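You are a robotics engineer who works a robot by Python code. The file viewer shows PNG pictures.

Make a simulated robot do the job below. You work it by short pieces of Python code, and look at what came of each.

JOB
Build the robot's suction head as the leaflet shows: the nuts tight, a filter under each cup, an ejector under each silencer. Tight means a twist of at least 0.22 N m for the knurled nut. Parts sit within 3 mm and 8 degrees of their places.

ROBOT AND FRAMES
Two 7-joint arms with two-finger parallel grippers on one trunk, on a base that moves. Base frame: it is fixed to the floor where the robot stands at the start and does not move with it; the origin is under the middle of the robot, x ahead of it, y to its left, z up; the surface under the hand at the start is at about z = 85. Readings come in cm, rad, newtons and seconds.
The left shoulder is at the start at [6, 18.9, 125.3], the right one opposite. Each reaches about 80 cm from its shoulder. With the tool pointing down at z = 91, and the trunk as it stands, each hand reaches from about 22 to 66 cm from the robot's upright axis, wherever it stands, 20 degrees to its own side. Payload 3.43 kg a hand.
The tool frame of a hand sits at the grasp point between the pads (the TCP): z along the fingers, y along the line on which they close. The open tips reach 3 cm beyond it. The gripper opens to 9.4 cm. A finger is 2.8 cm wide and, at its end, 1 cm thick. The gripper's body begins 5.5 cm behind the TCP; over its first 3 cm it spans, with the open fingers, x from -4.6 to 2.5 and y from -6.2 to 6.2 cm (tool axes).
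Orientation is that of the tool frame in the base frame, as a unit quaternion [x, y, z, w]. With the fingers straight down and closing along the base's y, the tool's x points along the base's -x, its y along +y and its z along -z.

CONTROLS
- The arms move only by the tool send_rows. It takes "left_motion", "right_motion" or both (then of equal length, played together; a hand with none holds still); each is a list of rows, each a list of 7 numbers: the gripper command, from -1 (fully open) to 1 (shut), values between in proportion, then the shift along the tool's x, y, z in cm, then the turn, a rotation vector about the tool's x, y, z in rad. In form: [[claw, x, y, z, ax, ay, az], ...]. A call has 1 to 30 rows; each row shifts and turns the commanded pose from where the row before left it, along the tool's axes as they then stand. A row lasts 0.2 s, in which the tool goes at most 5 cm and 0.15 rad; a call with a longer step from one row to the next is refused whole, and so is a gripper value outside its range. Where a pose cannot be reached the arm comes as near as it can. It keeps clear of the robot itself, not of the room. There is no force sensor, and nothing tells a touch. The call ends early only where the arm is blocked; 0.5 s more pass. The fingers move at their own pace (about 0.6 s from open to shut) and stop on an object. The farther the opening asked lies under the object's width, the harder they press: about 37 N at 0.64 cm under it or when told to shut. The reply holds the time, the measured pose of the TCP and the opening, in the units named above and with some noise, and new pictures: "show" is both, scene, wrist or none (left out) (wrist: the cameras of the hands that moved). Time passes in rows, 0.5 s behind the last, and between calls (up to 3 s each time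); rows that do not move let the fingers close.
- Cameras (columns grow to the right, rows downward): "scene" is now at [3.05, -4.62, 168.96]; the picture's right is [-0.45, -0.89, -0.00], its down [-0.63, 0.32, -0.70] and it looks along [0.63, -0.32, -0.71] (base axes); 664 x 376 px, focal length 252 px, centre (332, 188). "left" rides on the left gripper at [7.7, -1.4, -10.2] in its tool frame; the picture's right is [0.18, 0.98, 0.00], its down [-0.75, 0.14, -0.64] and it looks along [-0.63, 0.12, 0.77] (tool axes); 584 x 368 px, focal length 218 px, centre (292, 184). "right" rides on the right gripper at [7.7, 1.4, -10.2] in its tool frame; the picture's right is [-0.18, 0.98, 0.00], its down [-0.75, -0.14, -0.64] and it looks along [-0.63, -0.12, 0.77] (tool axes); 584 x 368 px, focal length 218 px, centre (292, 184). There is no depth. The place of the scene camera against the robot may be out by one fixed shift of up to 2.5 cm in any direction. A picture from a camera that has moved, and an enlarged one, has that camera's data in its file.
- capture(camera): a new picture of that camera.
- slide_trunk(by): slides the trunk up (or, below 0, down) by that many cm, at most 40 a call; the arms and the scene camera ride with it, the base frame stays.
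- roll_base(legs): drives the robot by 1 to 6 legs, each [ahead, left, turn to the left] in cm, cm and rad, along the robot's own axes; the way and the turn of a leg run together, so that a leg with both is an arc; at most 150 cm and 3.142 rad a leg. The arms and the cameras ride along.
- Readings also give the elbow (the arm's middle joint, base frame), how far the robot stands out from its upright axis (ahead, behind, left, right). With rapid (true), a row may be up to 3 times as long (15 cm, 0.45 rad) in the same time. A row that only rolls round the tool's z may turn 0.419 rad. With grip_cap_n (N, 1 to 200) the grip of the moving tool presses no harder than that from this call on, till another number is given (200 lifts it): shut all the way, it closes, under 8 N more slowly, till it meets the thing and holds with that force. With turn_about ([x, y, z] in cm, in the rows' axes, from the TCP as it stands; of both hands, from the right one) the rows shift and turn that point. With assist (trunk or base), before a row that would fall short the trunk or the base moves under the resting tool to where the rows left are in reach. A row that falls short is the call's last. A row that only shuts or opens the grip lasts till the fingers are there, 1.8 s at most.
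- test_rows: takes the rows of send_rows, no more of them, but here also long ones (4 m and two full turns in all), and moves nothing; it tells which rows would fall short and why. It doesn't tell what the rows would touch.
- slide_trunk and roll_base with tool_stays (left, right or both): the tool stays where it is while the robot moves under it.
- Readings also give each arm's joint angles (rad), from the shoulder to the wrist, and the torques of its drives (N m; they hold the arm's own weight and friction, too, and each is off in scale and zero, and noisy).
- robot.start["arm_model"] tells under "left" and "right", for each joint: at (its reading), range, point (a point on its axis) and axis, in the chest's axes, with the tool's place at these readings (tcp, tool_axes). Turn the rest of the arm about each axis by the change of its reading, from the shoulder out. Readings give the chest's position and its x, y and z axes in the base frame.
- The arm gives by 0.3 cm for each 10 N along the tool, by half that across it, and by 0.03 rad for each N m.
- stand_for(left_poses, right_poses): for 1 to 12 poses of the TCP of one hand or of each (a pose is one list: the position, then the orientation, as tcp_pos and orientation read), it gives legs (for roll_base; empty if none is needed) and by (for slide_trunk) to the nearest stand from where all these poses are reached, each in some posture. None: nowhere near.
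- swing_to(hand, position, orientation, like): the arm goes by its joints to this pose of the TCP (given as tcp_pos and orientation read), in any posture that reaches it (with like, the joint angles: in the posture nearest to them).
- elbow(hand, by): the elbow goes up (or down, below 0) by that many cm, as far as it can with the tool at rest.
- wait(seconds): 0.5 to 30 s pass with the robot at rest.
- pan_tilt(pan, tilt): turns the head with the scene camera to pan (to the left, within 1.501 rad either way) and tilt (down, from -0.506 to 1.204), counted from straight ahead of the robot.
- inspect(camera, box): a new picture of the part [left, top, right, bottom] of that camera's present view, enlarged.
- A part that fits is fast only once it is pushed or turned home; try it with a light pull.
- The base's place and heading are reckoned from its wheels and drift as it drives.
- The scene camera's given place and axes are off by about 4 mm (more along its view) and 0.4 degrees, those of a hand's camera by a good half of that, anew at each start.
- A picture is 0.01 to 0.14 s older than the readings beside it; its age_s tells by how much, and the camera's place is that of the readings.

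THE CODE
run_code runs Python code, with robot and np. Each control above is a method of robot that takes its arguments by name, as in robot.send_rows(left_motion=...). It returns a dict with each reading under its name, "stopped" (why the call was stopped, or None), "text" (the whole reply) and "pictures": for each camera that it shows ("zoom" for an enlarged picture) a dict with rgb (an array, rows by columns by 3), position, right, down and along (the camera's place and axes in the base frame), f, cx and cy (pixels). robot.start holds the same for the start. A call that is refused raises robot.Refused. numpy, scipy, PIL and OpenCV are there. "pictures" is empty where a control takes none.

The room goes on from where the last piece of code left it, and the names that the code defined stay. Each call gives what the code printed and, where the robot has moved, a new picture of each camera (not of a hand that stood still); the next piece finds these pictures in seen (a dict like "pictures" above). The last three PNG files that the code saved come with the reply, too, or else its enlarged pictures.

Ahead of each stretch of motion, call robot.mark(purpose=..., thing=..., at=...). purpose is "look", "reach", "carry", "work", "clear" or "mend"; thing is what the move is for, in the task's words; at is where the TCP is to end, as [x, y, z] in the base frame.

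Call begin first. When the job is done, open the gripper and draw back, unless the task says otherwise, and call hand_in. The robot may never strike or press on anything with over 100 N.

Request:
begin()

```text
The code runs in /workdir/runs/start0.
time_s: 0.0
left_tcp_pos: [37.11, 18.35, 113.46]
left_orientation: [0.001, 1.0, 0.002, 0.0]
left_grip_width: 9.38
left_joint angles: [-0.012, 0.133, 0.321, 2.058, 0.0, 0.63, 0.012]
left_joint torques: [0.04, -6.85, -5.44, -4.89, -0.02, -0.02, 0.1]
left_elbow: [18.13, 18.63, 153.66]
right_tcp_pos: [23.89, -49.94, 107.75]
right_orientation: [0.0, 1.0, 0.001, 0.0]
right_grip_width: 9.4
right_joint angles: [1.051, 0.209, 0.646, 1.684, 0.0, 0.602, -1.051]
right_joint torques: [-0.34, -10.06, -8.8, -3.82, -0.05, 0.04, 0.0]
right_elbow: [14.66, -34.03, 148.57]
trunk travel left (down, up): [-82.5, 16.5]
robot x, y, heading: [-0.04, 0.12, -0.002]
stands out: [41.6, 23.0, 25.4, 56.2]
chest position: [0.1, -0.14, 125.29]
chest axes: [[1.0, 0.0, -0.0008], [0.0, 1.0, 0.0009], [0.0008, -0.0009, 1.0]]
head pan, tilt: [-0.464, 0.789]
at 0 s; pictures: scene, right, left
```

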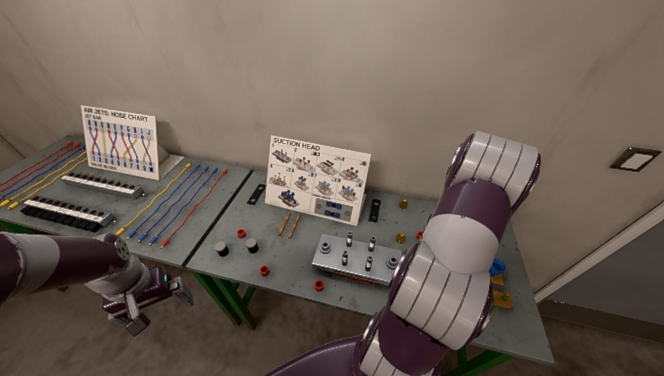

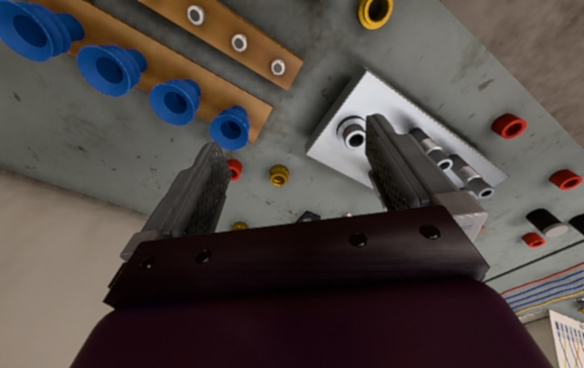

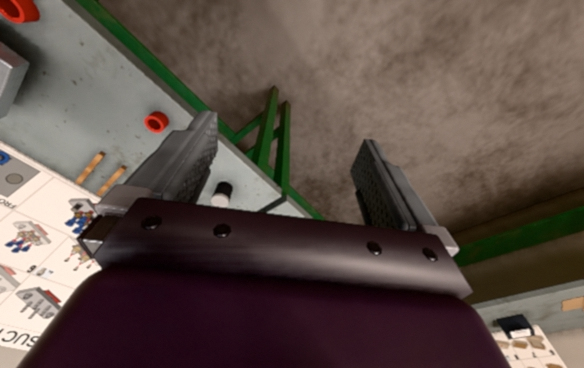

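```python
print(robot.start.keys())
print(robot.start['arm_model'])
r=robot.inspect(camera='scene',box=[260,128,380,232])
p=r['pictures']['zoom']
print({k:(v if k!='rgb' else v.shape) for k,v in p.items()})
print(r['text'])
```

```text
dict_keys(['stopped', 'text', 'time_s', 'left_tcp_pos', 'left_orientation', 'left_grip_width', 'left_joint angles', 'left_joint torques', 'left_elbow', 'right_tcp_pos', 'right_orientation', 'right_grip_width', 'right_joint angles', 'right_joint torques', 'right_elbow', 'trunk travel left (down, up)', 'robot x, y, heading', 'stands out', 'chest position', 'chest axes', 'head pan, tilt', 'pictures', 'arm_model'])
{'left': {'at': [-0.01274, 0.13212, 0.32201, 2.05705, -0.00017, 0.63041, 0.01292], 'range': [[-2.25147, 2.25147], [-0.31416, 2.70526], [-0.45379, 1.65806], [0.03491, 2.56563], [-2.86234, 2.86234], [-2.00713, 0.95993], [-3.00197, 3.00197]], 'point': [[5.91, 18.99, -9.97], [5.9, 18.99, 0.03], [7.98, 18.98, 15.77], [18.05, 18.86, 28.52], [25.95, 18.76, 23.58], [36.81, 18.61, 8.73], [36.81, 18.6, 1.73]], 'axis': [[-0.0008, 0.0009, 1.0], [0.0128, 0.9999, -0.0009], [0.0128, 0.9999, -0.0009], [0.0128, 0.9999, -0.0009], [-0.5901, 0.0082, 0.8073], [0.0128, 0.9999, -0.0008], [-0.0009, 0.0008, 1.0]], 'slides': [False, False, False, False, False, False, False], 'tcp': [36.82, 18.59, -11.77], 'tool_axes': [[-1.0, 0.0, -0.0009], [0.0, 1.0, -0.0008], [0.0009, -0.0008, -1.0]]}, 'right': {'at': [1.04999, 0.20909, 0.64542, 1.68477, -0.00017, 0.60231, -1.04999], 'range': [[-2.25147, 2.25147], [-0.31416, 2.70526], [-0.45379, 1.65806], [0.03491, 2.56563], [-2.86234, 2.86234], [-2.00713, 0.95993], [-3.00197, 3.00197]], 'point': [[5.91, -18.78, -9.94], [5.9, -18.77, 0.06], [7.52, -21.62, 15.6], [14.61, -33.97, 23.42], [18.48, -40.71, 18.26], [23.67, -49.76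, 3.12], [23.68, -49.77, -3.88]], 'axis': [[0.0008, -0.0009, -1.0], [0.8674, 0.4976, 0.0003], [0.8674, 0.4976, 0.0003], [0.8674, 0.4976, 0.0003], [0.2826, -0.4921, -0.8234], [0.8673, 0.4977, 0.0002], [0.0007, -0.0009, -1.0]], 'slides': [False, False, False, False, False, False, False], 'tcp': [23.69, -49.78, -17.38], 'tool_axes': [[-1.0, -0.0001, -0.0007], [-0.0001, 1.0, -0.0009], [0.0007, -0.0009, -1.0]]}}
{'position': array([  3.05,  -4.62, 168.96]), 'right': array([-4.482e-01, -8.939e-01, -4.000e-04]), 'down': array([-0.6346,  0.3185, -0.7042]), 'along': array([ 0.6296, -0.3154, -0.71  ]), 'f': 909.8, 'cx': 375.4, 'cy': 216.9, 'age_s': 0.041, 'rgb': (376, 664, 3)}
3.61 times; it has an f, cx and cy of its own
at 0 s; pictures: 002_zoom.png
```

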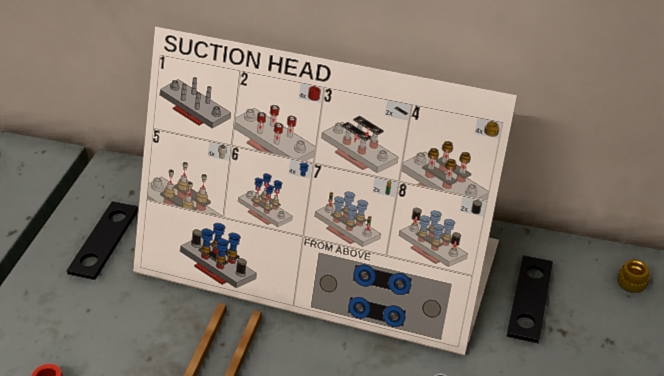

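```python
from PIL import Image
import cv2
def zoom(cam,box,name=None,scale=1):
    r=robot.inspect(camera=cam,box=box)
    p=r['pictures']['zoom']
    if name:
        im=Image.fromarray(p['rgb'])
        if scale!=1: im=im.resize((int(im.width*scale),int(im.height*scale)),Image.LANCZOS)
        im.save(name)
    return p
a=zoom('scene',[268,140,324,174],'a.png',2)
b=zoom('scene',[314,148,374,184],'b.png',2)
c=zoom('scene',[264,160,324,194],'c.png',2)
```

```text
at 0 s; pictures: a.png, b.png, c.png
```

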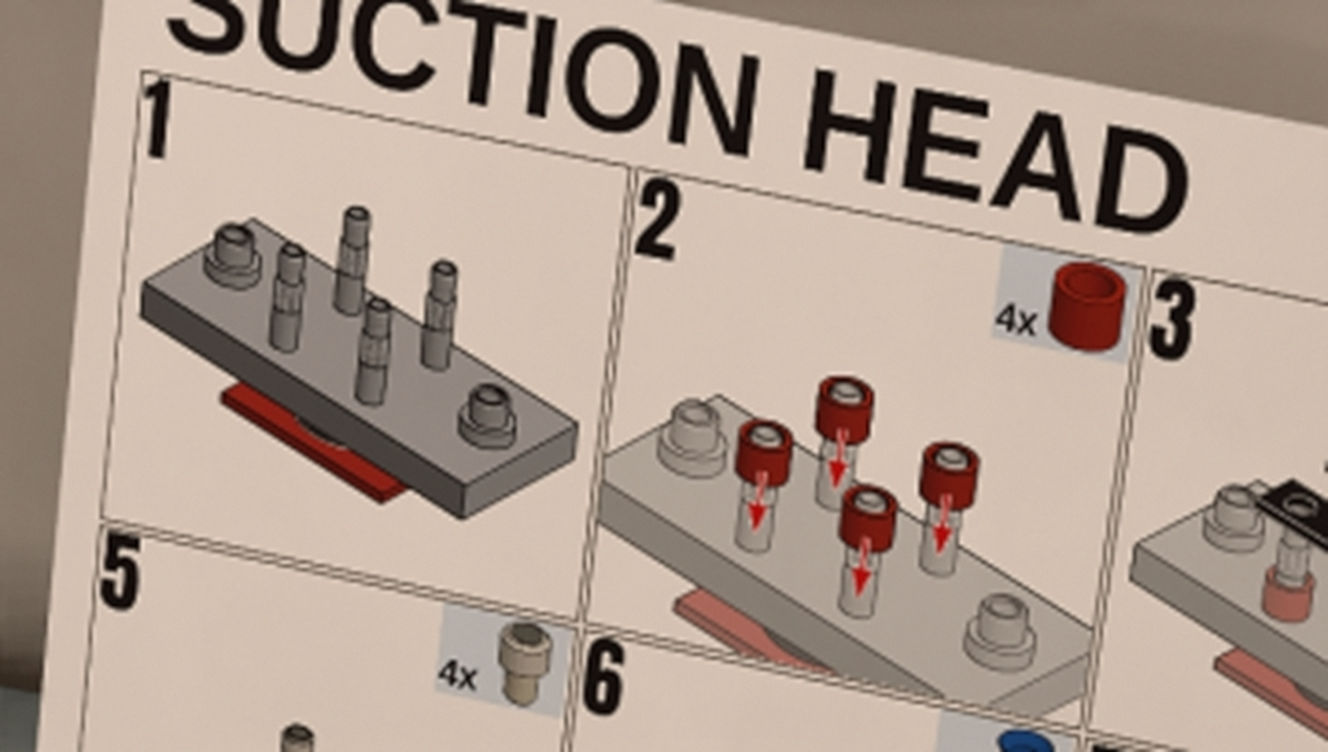

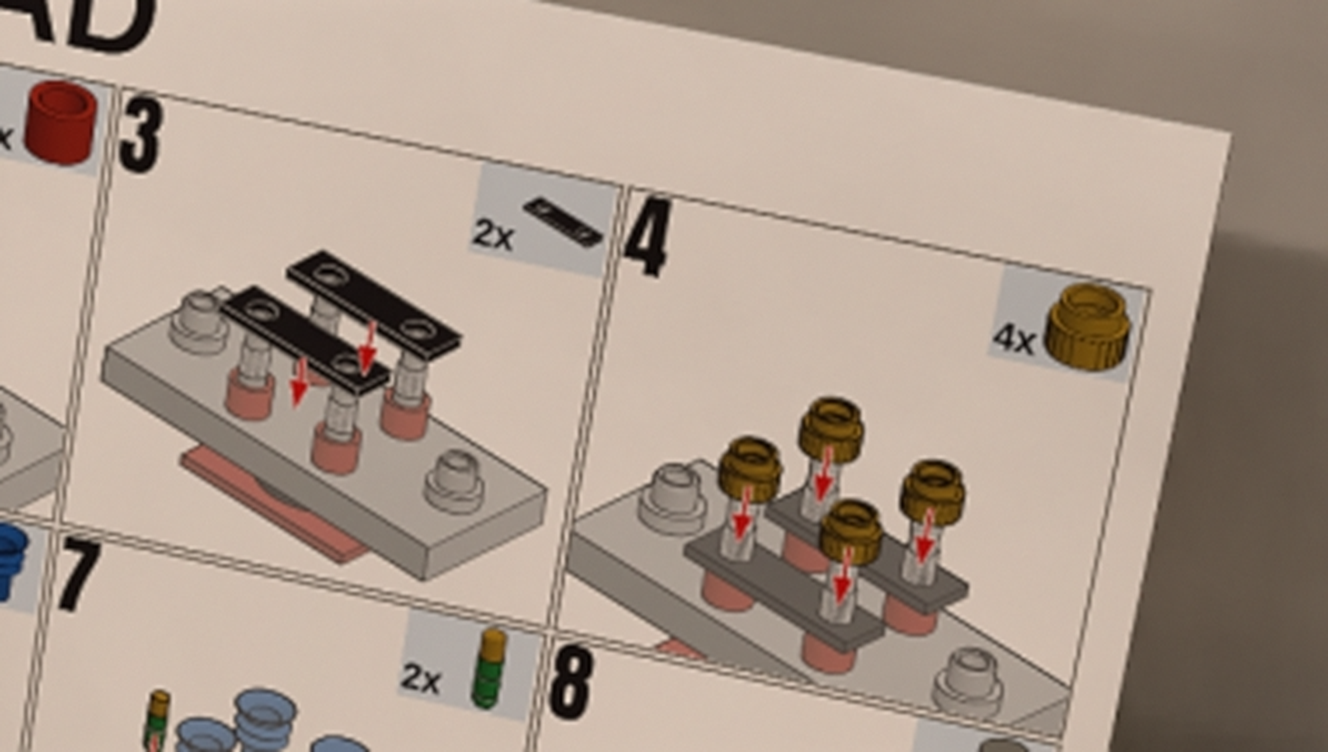

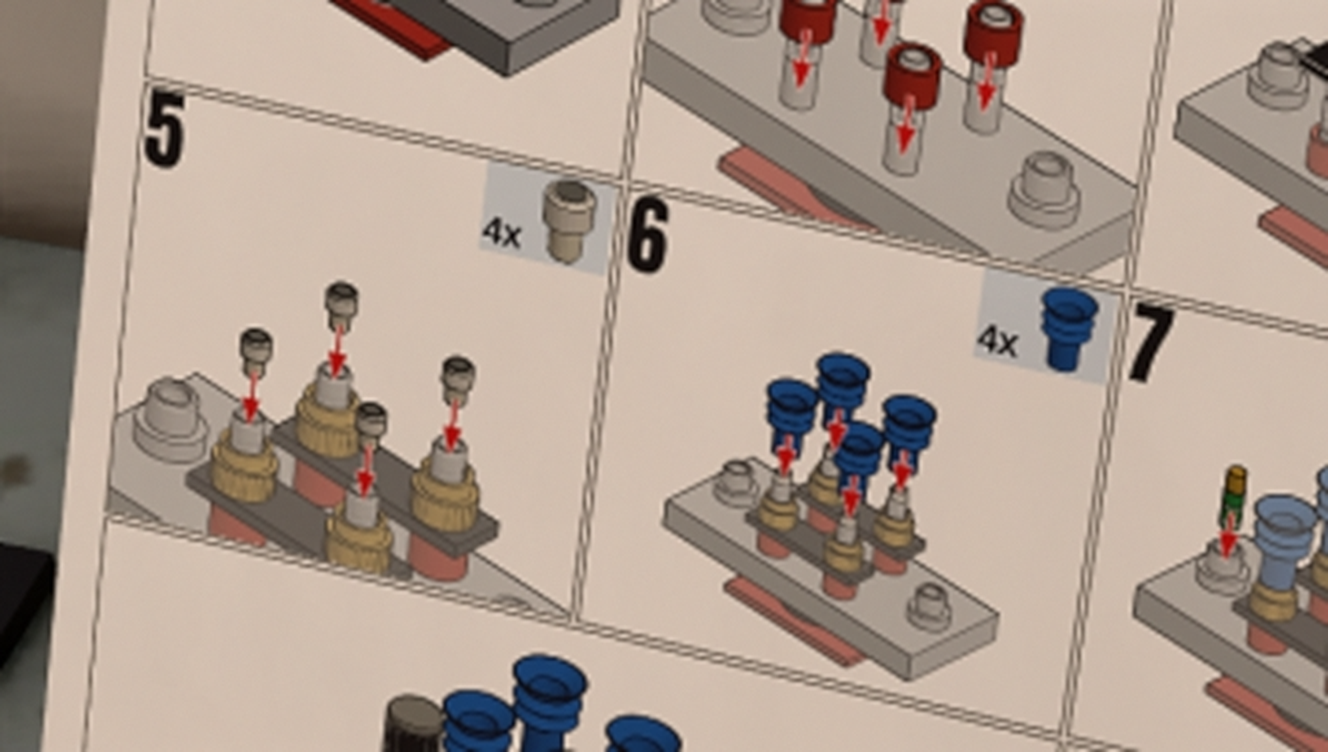

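```python
a=zoom('scene',[310,170,370,204],'a.png',2)
b=zoom('scene',[262,180,322,214],'b.png',2)
c=zoom('scene',[306,192,366,226],'c.png',2)
```

```text
at 0 s; pictures: a.png, b.png, c.png
```

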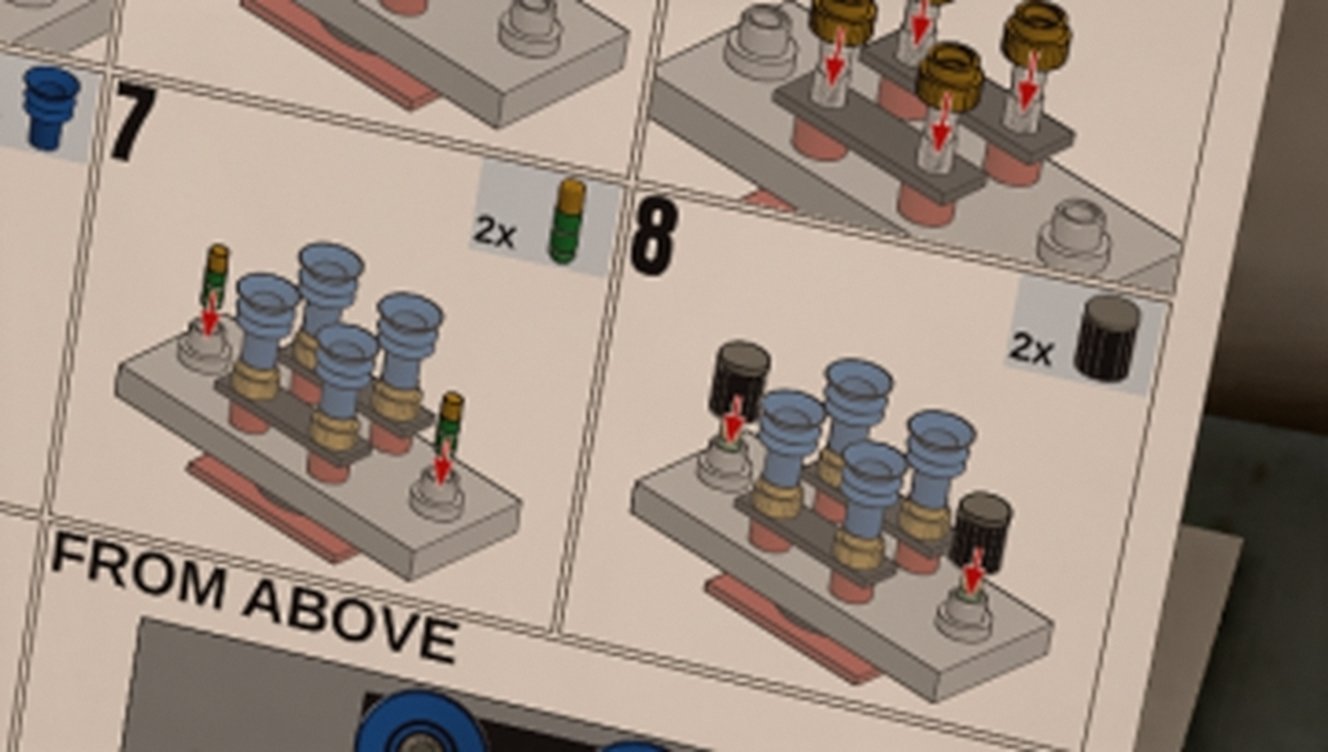

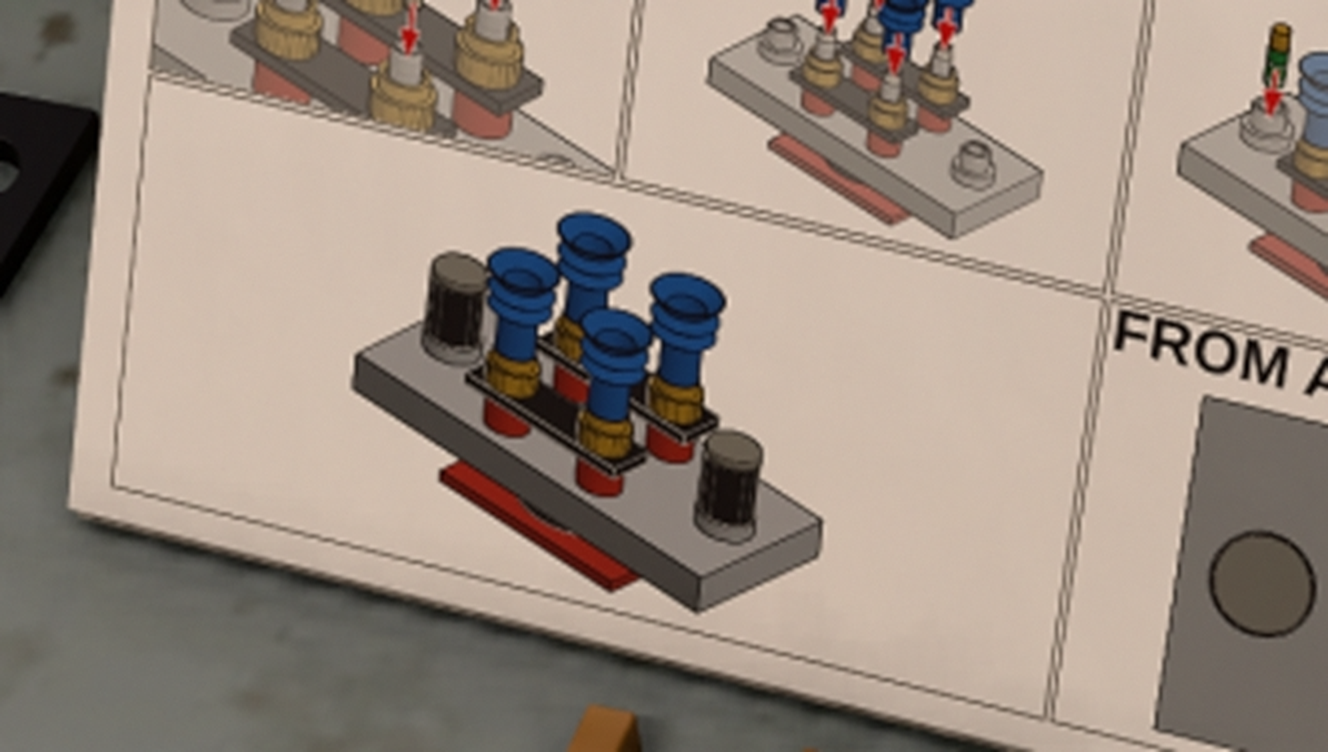

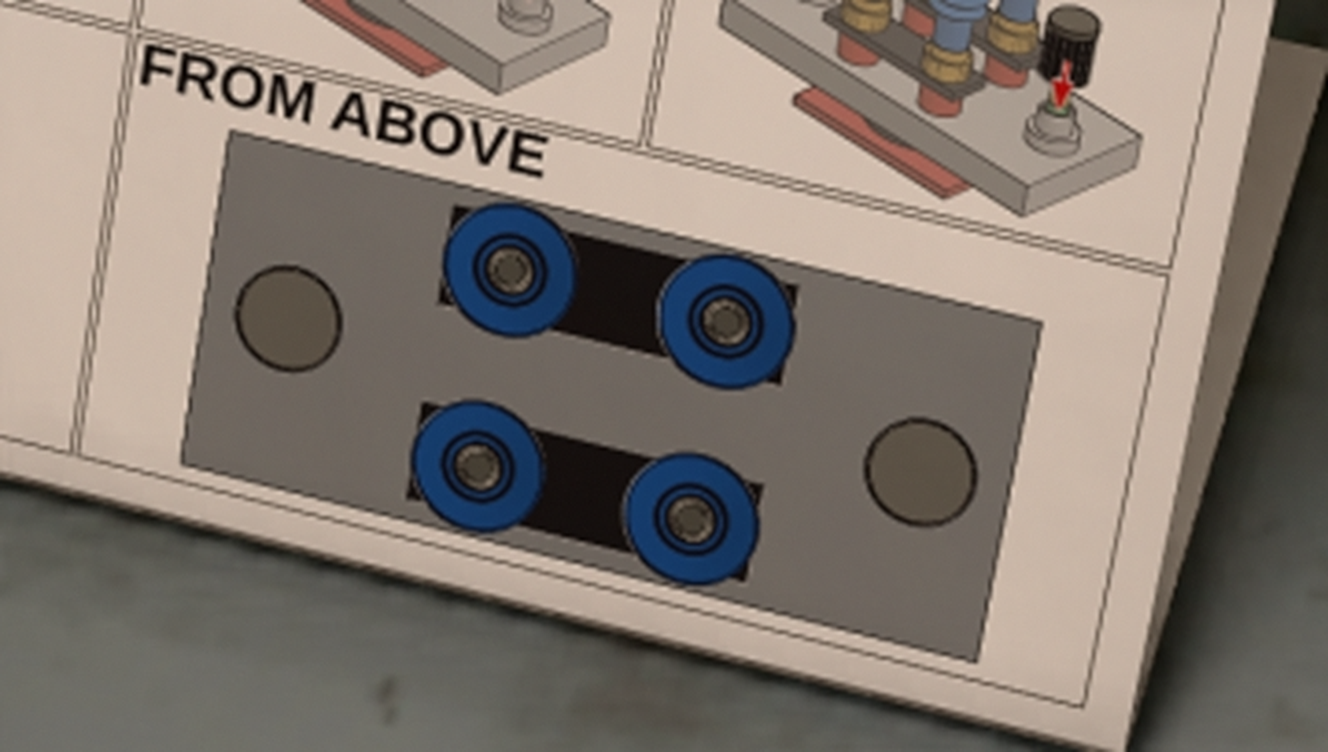

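```python
a=zoom('scene',[200,170,340,300],'a.png',2)
b=zoom('scene',[300,190,440,300],'b.png',2)
c=zoom('scene',[440,220,560,370],'c.png',2)
```

```text
at 0 s; pictures: a.png, b.png, c.png
```

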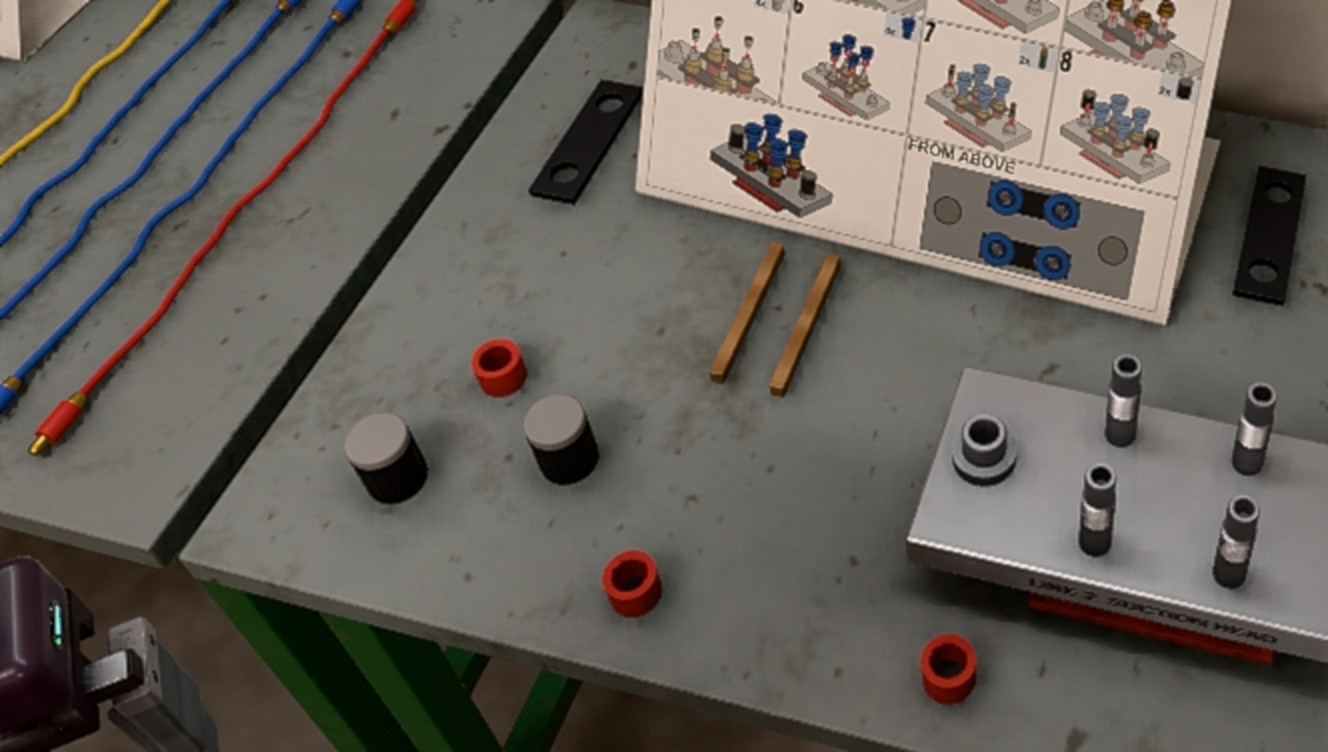

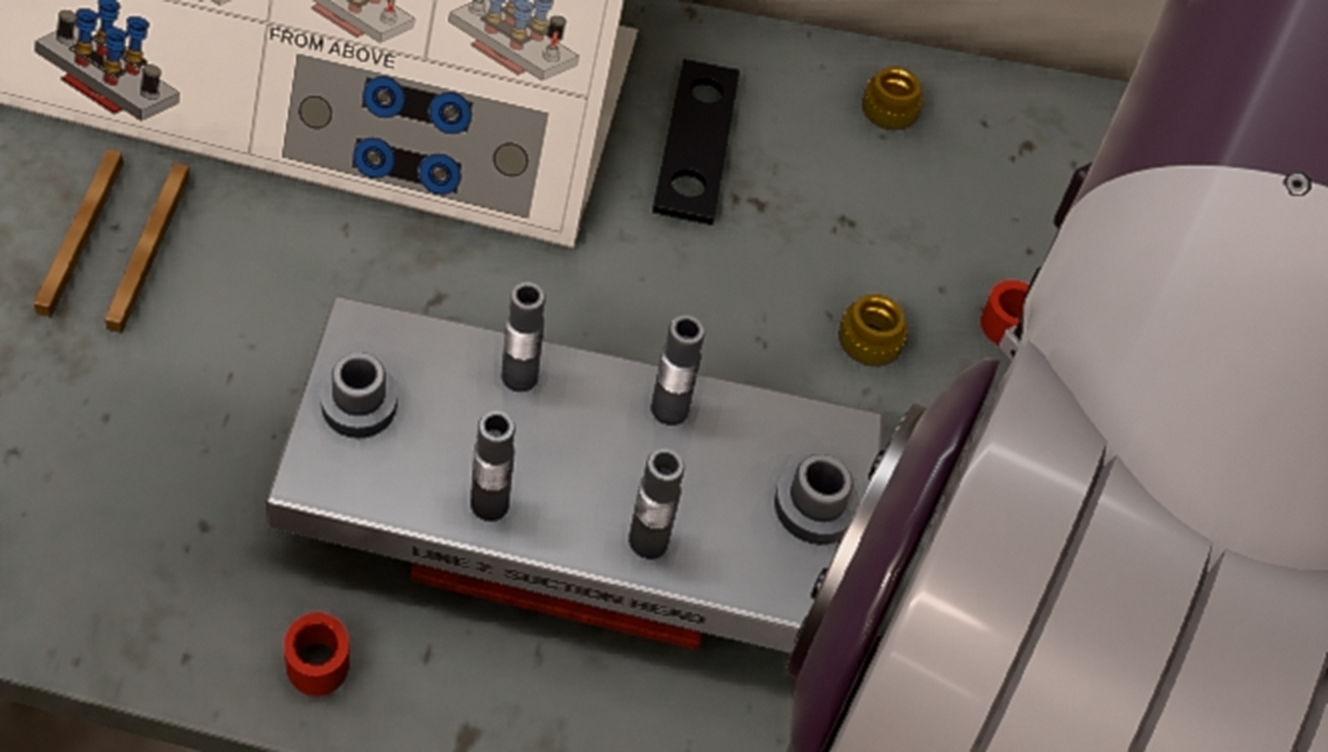

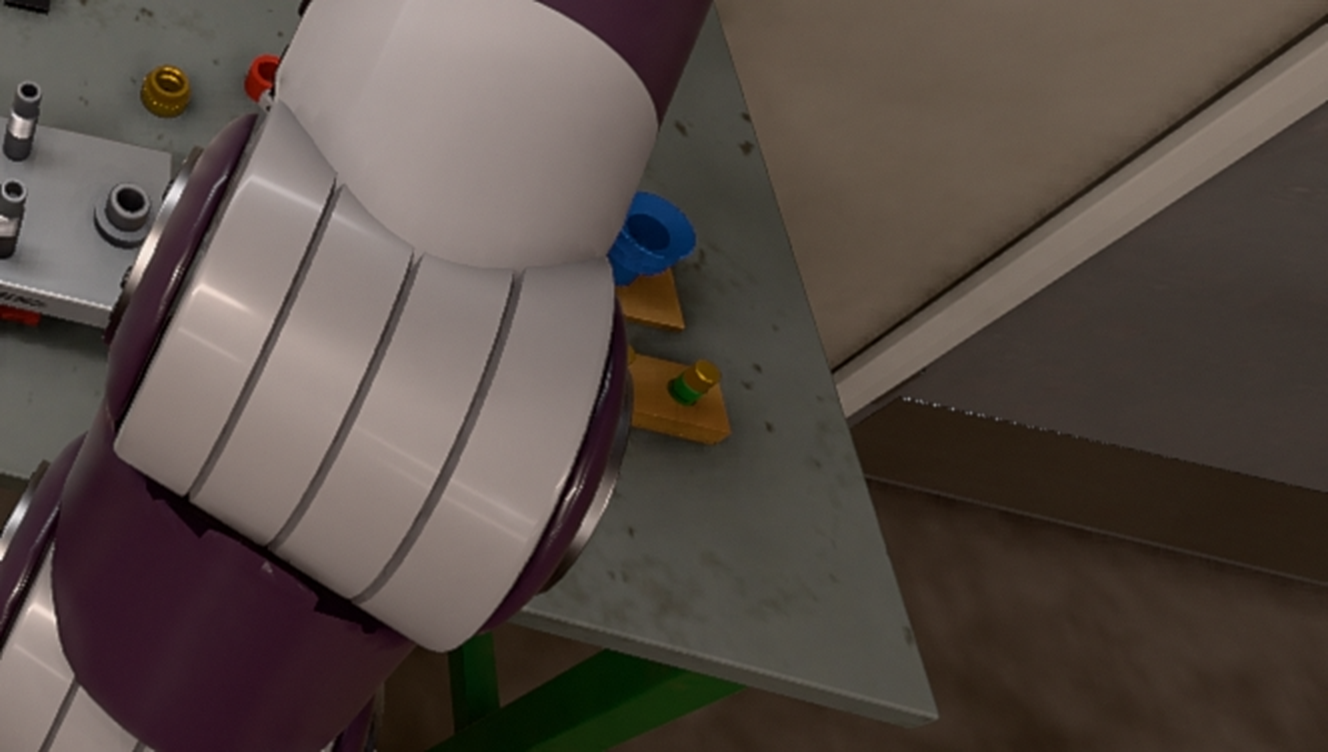

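```python
a=zoom('right',[0,0,310,195],'a.png',2)
b=zoom('right',[290,0,584,240],'b.png',2)
c=zoom('right',[190,130,400,250],'c.png',2)
```

```text
at 0 s; pictures: a.png, b.png, c.png
```

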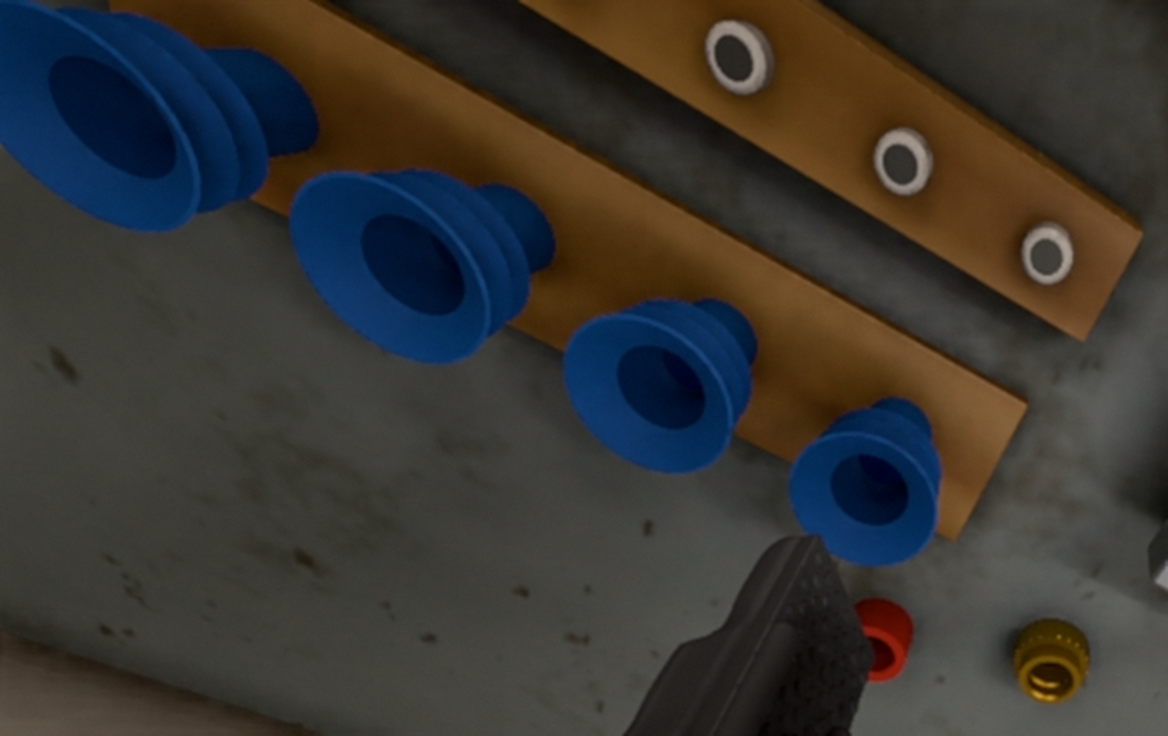

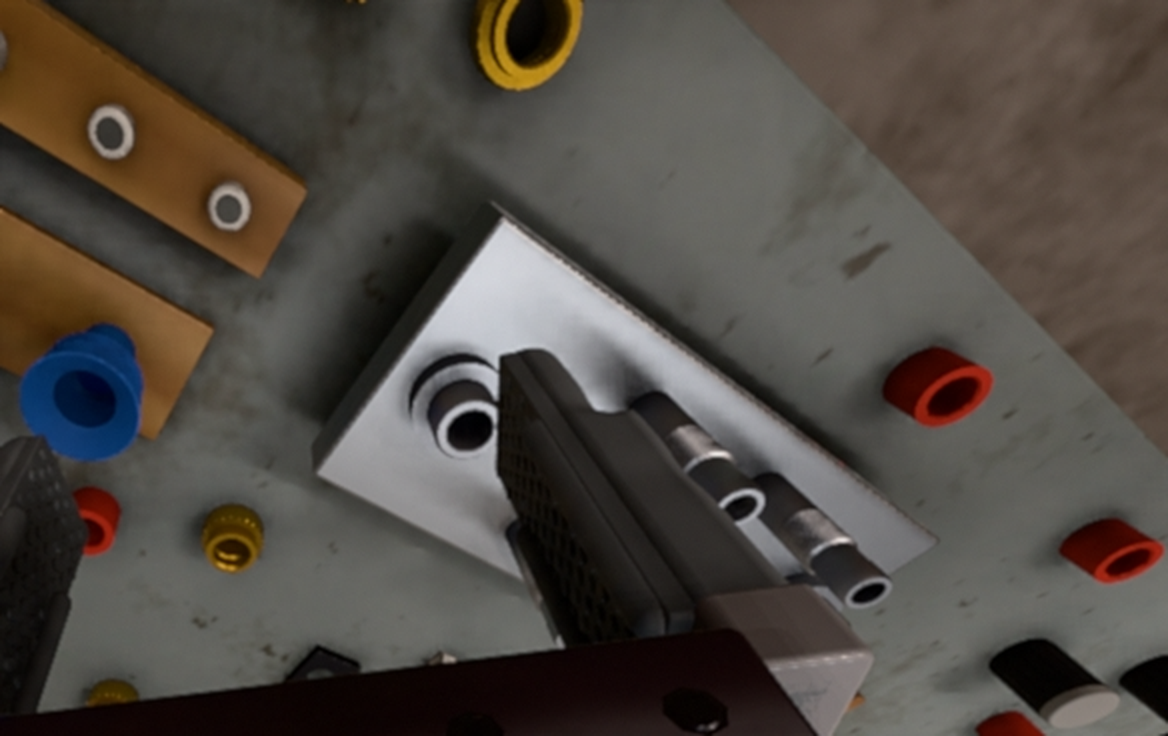

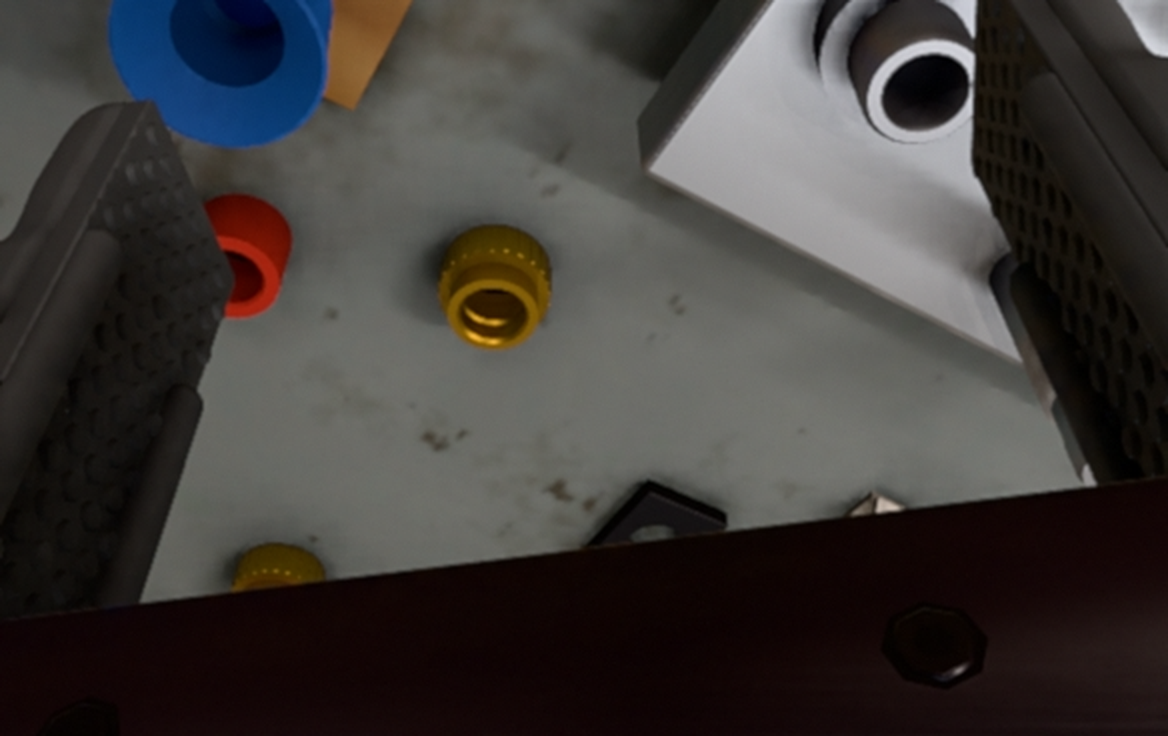

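```python
from scipy.spatial.transform import Rotation as Rot
np.set_printoptions(precision=3,suppress=True,linewidth=160)
def ray(p,u,v):
    d=np.array(p['along'])+np.array(p['right'])*(u-p['cx'])/p['f']+np.array(p['down'])*(v-p['cy'])/p['f']
    return np.array(p['position'],float),d/np.linalg.norm(d)
def onz(p,u,v,z):
    o,d=ray(p,u,v); return o+d*(z-o[2])/d[2]
def proj(p,X):
    X=np.asarray(X,float)-np.array(p['position'])
    zz=X@np.array(p['along'])
    return np.stack([p['cx']+p['f']*(X@np.array(p['right']))/zz,p['cy']+p['f']*(X@np.array(p['down']))/zz],-1)
def tri(rays):
    A=np.zeros((3,3));b=np.zeros(3)
    for o,d in rays:
        M=np.eye(3)-np.outer(d,d);A+=M;b+=M@o
    X=np.linalg.solve(A,b)
    return X,[np.linalg.norm(np.cross(X-o,d)) for o,d in rays]
S0=robot.start['pictures']['scene'];R0=robot.start['pictures']['right'];L0=robot.start['pictures']['left']
for n,(u,v) in dict(tableFL=(186,266),tableFR=(555,363),tableBL=(254,170),sp1=(241,235),sp2=(264,272),sp3=(319,287),sil1=(223,252),sil2=(253,248),bar1=(257,194),bar2=(374,210),nut1=(404,204),nut2=(401,239),sp4=(420,236),plFL=(312,267)).items():
    print(n,onz(S0,u,v,85))
print(tri([ray(S0,401,238),ray(R0,279,176)]))
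print(tri([ray(S0,319.3,285),ray(R0,513,127)]))
print(tri([ray(S0,264,269.5),ray(R0,570,181)]))
print(tri([ray(S0,264,269.5),ray(L0,155,124)]))
print(tri([ray(S0,393,260),ray(R0,355,138)]))
```

```text
tableFL [65.742 22.686 85.   ]
tableFR [-11.553 -66.607  85.   ]
tableBL [106.661 -12.407  85.   ]
sp1 [70.224  2.092 85.   ]
sp2 [50.934 -1.742 85.   ]
sp3 [ 37.345 -16.866  85.   ]
sil1 [65.611  9.803 85.   ]
sil2 [62.26 -0.69 85.  ]
bar1 [89.478 -9.409 85.   ]
bar2 [ 57.384 -52.14   85.   ]
nut1 [ 54.329 -65.888  85.   ]
nut2 [ 40.28  -53.444  85.   ]
sp4 [ 38.036 -61.014  85.   ]
plFL [ 45.079 -17.643  85.   ]
(array([ 42.577, -56.091,  81.684]), [np.float64(0.4944941958643829), np.float64(0.49449419586436544)])
(array([ 37.601, -17.135,  85.604]), [np.float64(0.07028870638326817), np.float64(0.0702887063832622)])
(array([51.275, -2.029, 85.966]), [np.float64(0.017604107497145246), np.float64(0.017604107497132038)])
(array([48.728, -2.162, 90.072]), [np.float64(0.15504184805918853), np.float64(0.1550418480591809)])
(array([ 32.271, -42.664,  90.213]), [np.float64(0.10111494295014235), np.float64(0.10111494295013873)])
at 0 s; pictures: none, as the robot has not moved
```

```python
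a=zoom('scene',[160,240,420,376],'a.png',2)
b=zoom('left',[150,40,420,230],'b.png',2)
th=np.arctan2(-0.654,0.756)
def qdown(yaw):
    # fingers down; yaw=0 : closing along base y, tool x = -base x
    return (Rot.from_euler('z',yaw)*Rot.from_quat([0,1,0,0])).as_quat()
def pose(p,yaw): return list(map(float,p))+list(map(float,qdown(yaw)))
Lp=[pose([70.2,2.1,88],th),pose([50.9,-1.7,88],th),pose([37.3,-16.9,88],th),pose([89.5,-9.4,88],th),pose([65.6,9.8,89],th),pose([40,-30,97],th),pose([40,-30,105],th)]
Rp=[pose([57.4,-52.1,88],th),pose([54.3,-65.9,88],th),pose([38,-61,88],th),pose([40,-33,97],th),pose([15,-42,88],th),pose([5,-70,90],th)]
r=robot.stand_for(left_poses=Lp,right_poses=Rp);print(r['text'])
r=robot.stand_for(left_poses=Lp);print(r['text'])
r=robot.stand_for(right_poses=Rp);print(r['text'])
```

```text
legs: None
by: None
legs: [[22.5, 7.5, 0.0], [0.0, 0.0, -1.047]]
by: 0.0
legs: [[15.0, -15.0, 0.0]]
by: 0.0
at 0 s; pictures: scene, a.png, b.png
```

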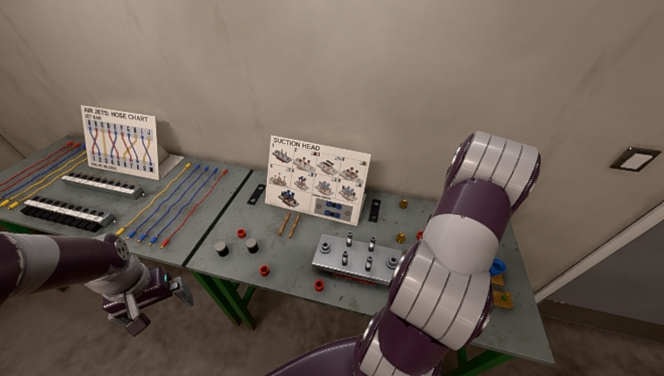

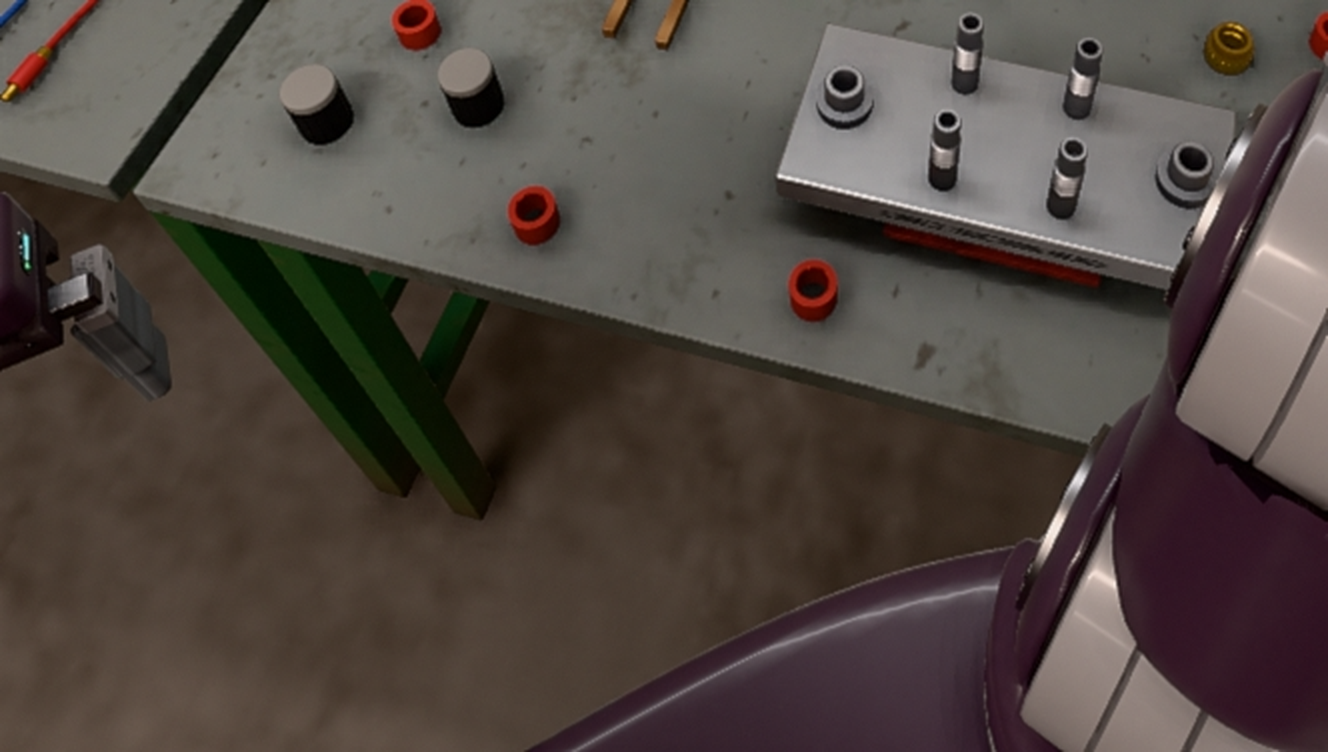

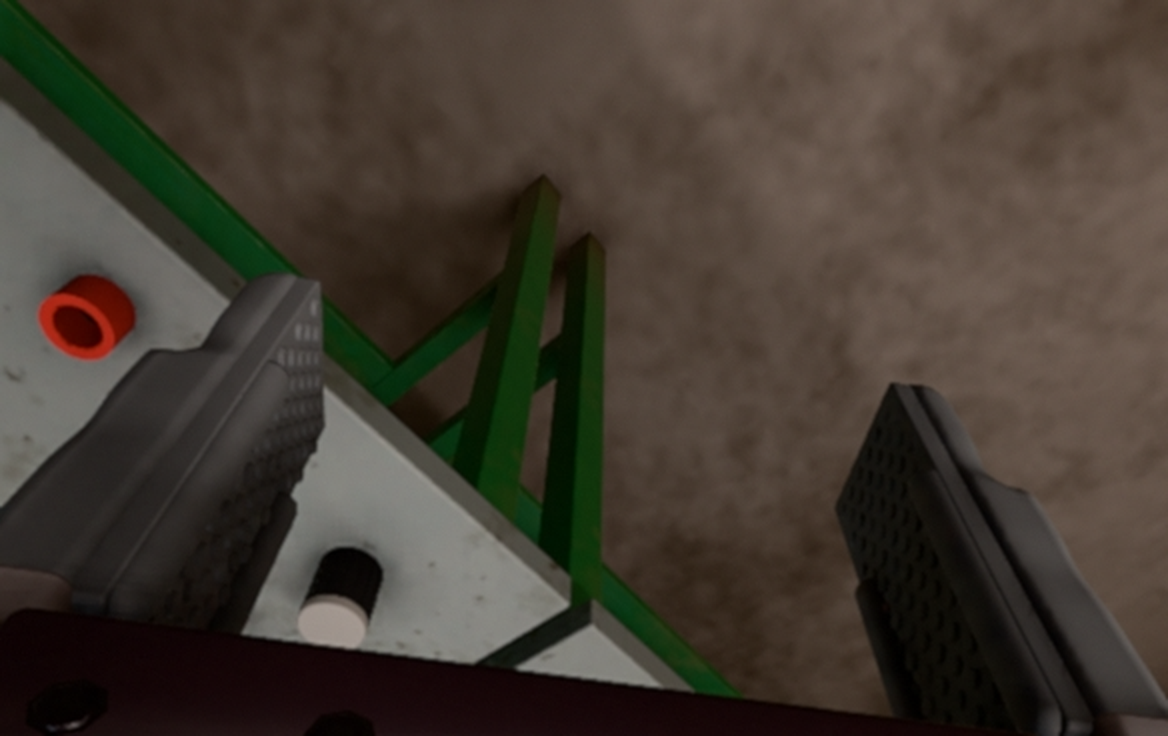

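```python
for i in range(4):
    r=robot.capture(camera='right');p=r['pictures']['right'];print(p['position'],p['along'],p['right'],p['f'],p['cx'],p['cy'],[k for k in r.keys()])
for i in range(2):
    r=robot.capture(camera='scene');p=r['pictures']['scene'];print(p['position'],p['along'],p['right'],p['f'],p['cx'],p['cy'])
print(R0['position'],L0['position'])
def grid(p,name,scale=2,step=50):
    im=cv2.resize(p['rgb'],None,fx=scale,fy=scale,interpolation=cv2.INTER_CUBIC).copy()
    for u in range(0,p['rgb'].shape[1],step):
        cv2.line(im,(u*scale,0),(u*scale,8),(255,255,0),1);cv2.putText(im,str(u),(u*scale+2,20),0,0.4,(255,255,0),1)
    for v in range(0,p['rgb'].shape[0],step):
        cv2.line(im,(0,v*scale),(8,v*scale),(255,255,0),1);cv2.putText(im,str(v),(10,v*scale+4),0,0.4,(255,255,0),1)
    Image.fromarray(im).save(name)
zs1=zoom('scene',[230,125,410,235]);grid(zs1,'a.png')
zl1=zoom('left',[0,0,292,368]);grid(zl1,'b.png')
zs2=zoom('scene',[302,222,412,284]);grid(zs2,'c.png')
```

```text
[ 16.15 -48.64 117.73] [ 0.63  -0.117 -0.767] [0.185 0.983 0.002] 218.4 292.0 184.0 ['stopped', 'text', 'taken', 'pictures']
[ 16.15 -48.64 117.73] [ 0.63  -0.117 -0.767] [0.185 0.983 0.002] 218.4 292.0 184.0 ['stopped', 'text', 'taken', 'pictures']
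[ 16.15 -48.64 117.73] [ 0.63  -0.117 -0.767] [0.185 0.983 0.002] 218.4 292.0 184.0 ['stopped', 'text', 'taken', 'pictures']
[ 16.15 -48.64 117.73] [ 0.63  -0.117 -0.767] [0.185 0.983 0.002] 218.4 292.0 184.0 ['stopped', 'text', 'taken', 'pictures']
[  3.05  -4.62 168.96] [ 0.63  -0.315 -0.71 ] [-0.448 -0.894 -0.   ] 251.7 332.0 188.0
[  3.05  -4.62 168.96] [ 0.63  -0.315 -0.71 ] [-0.448 -0.894 -0.   ] 251.7 332.0 188.0
[ 16.15 -48.64 117.73] [ 29.37  16.92 123.64]
at 0 s; pictures: a.png, b.png, c.png
```

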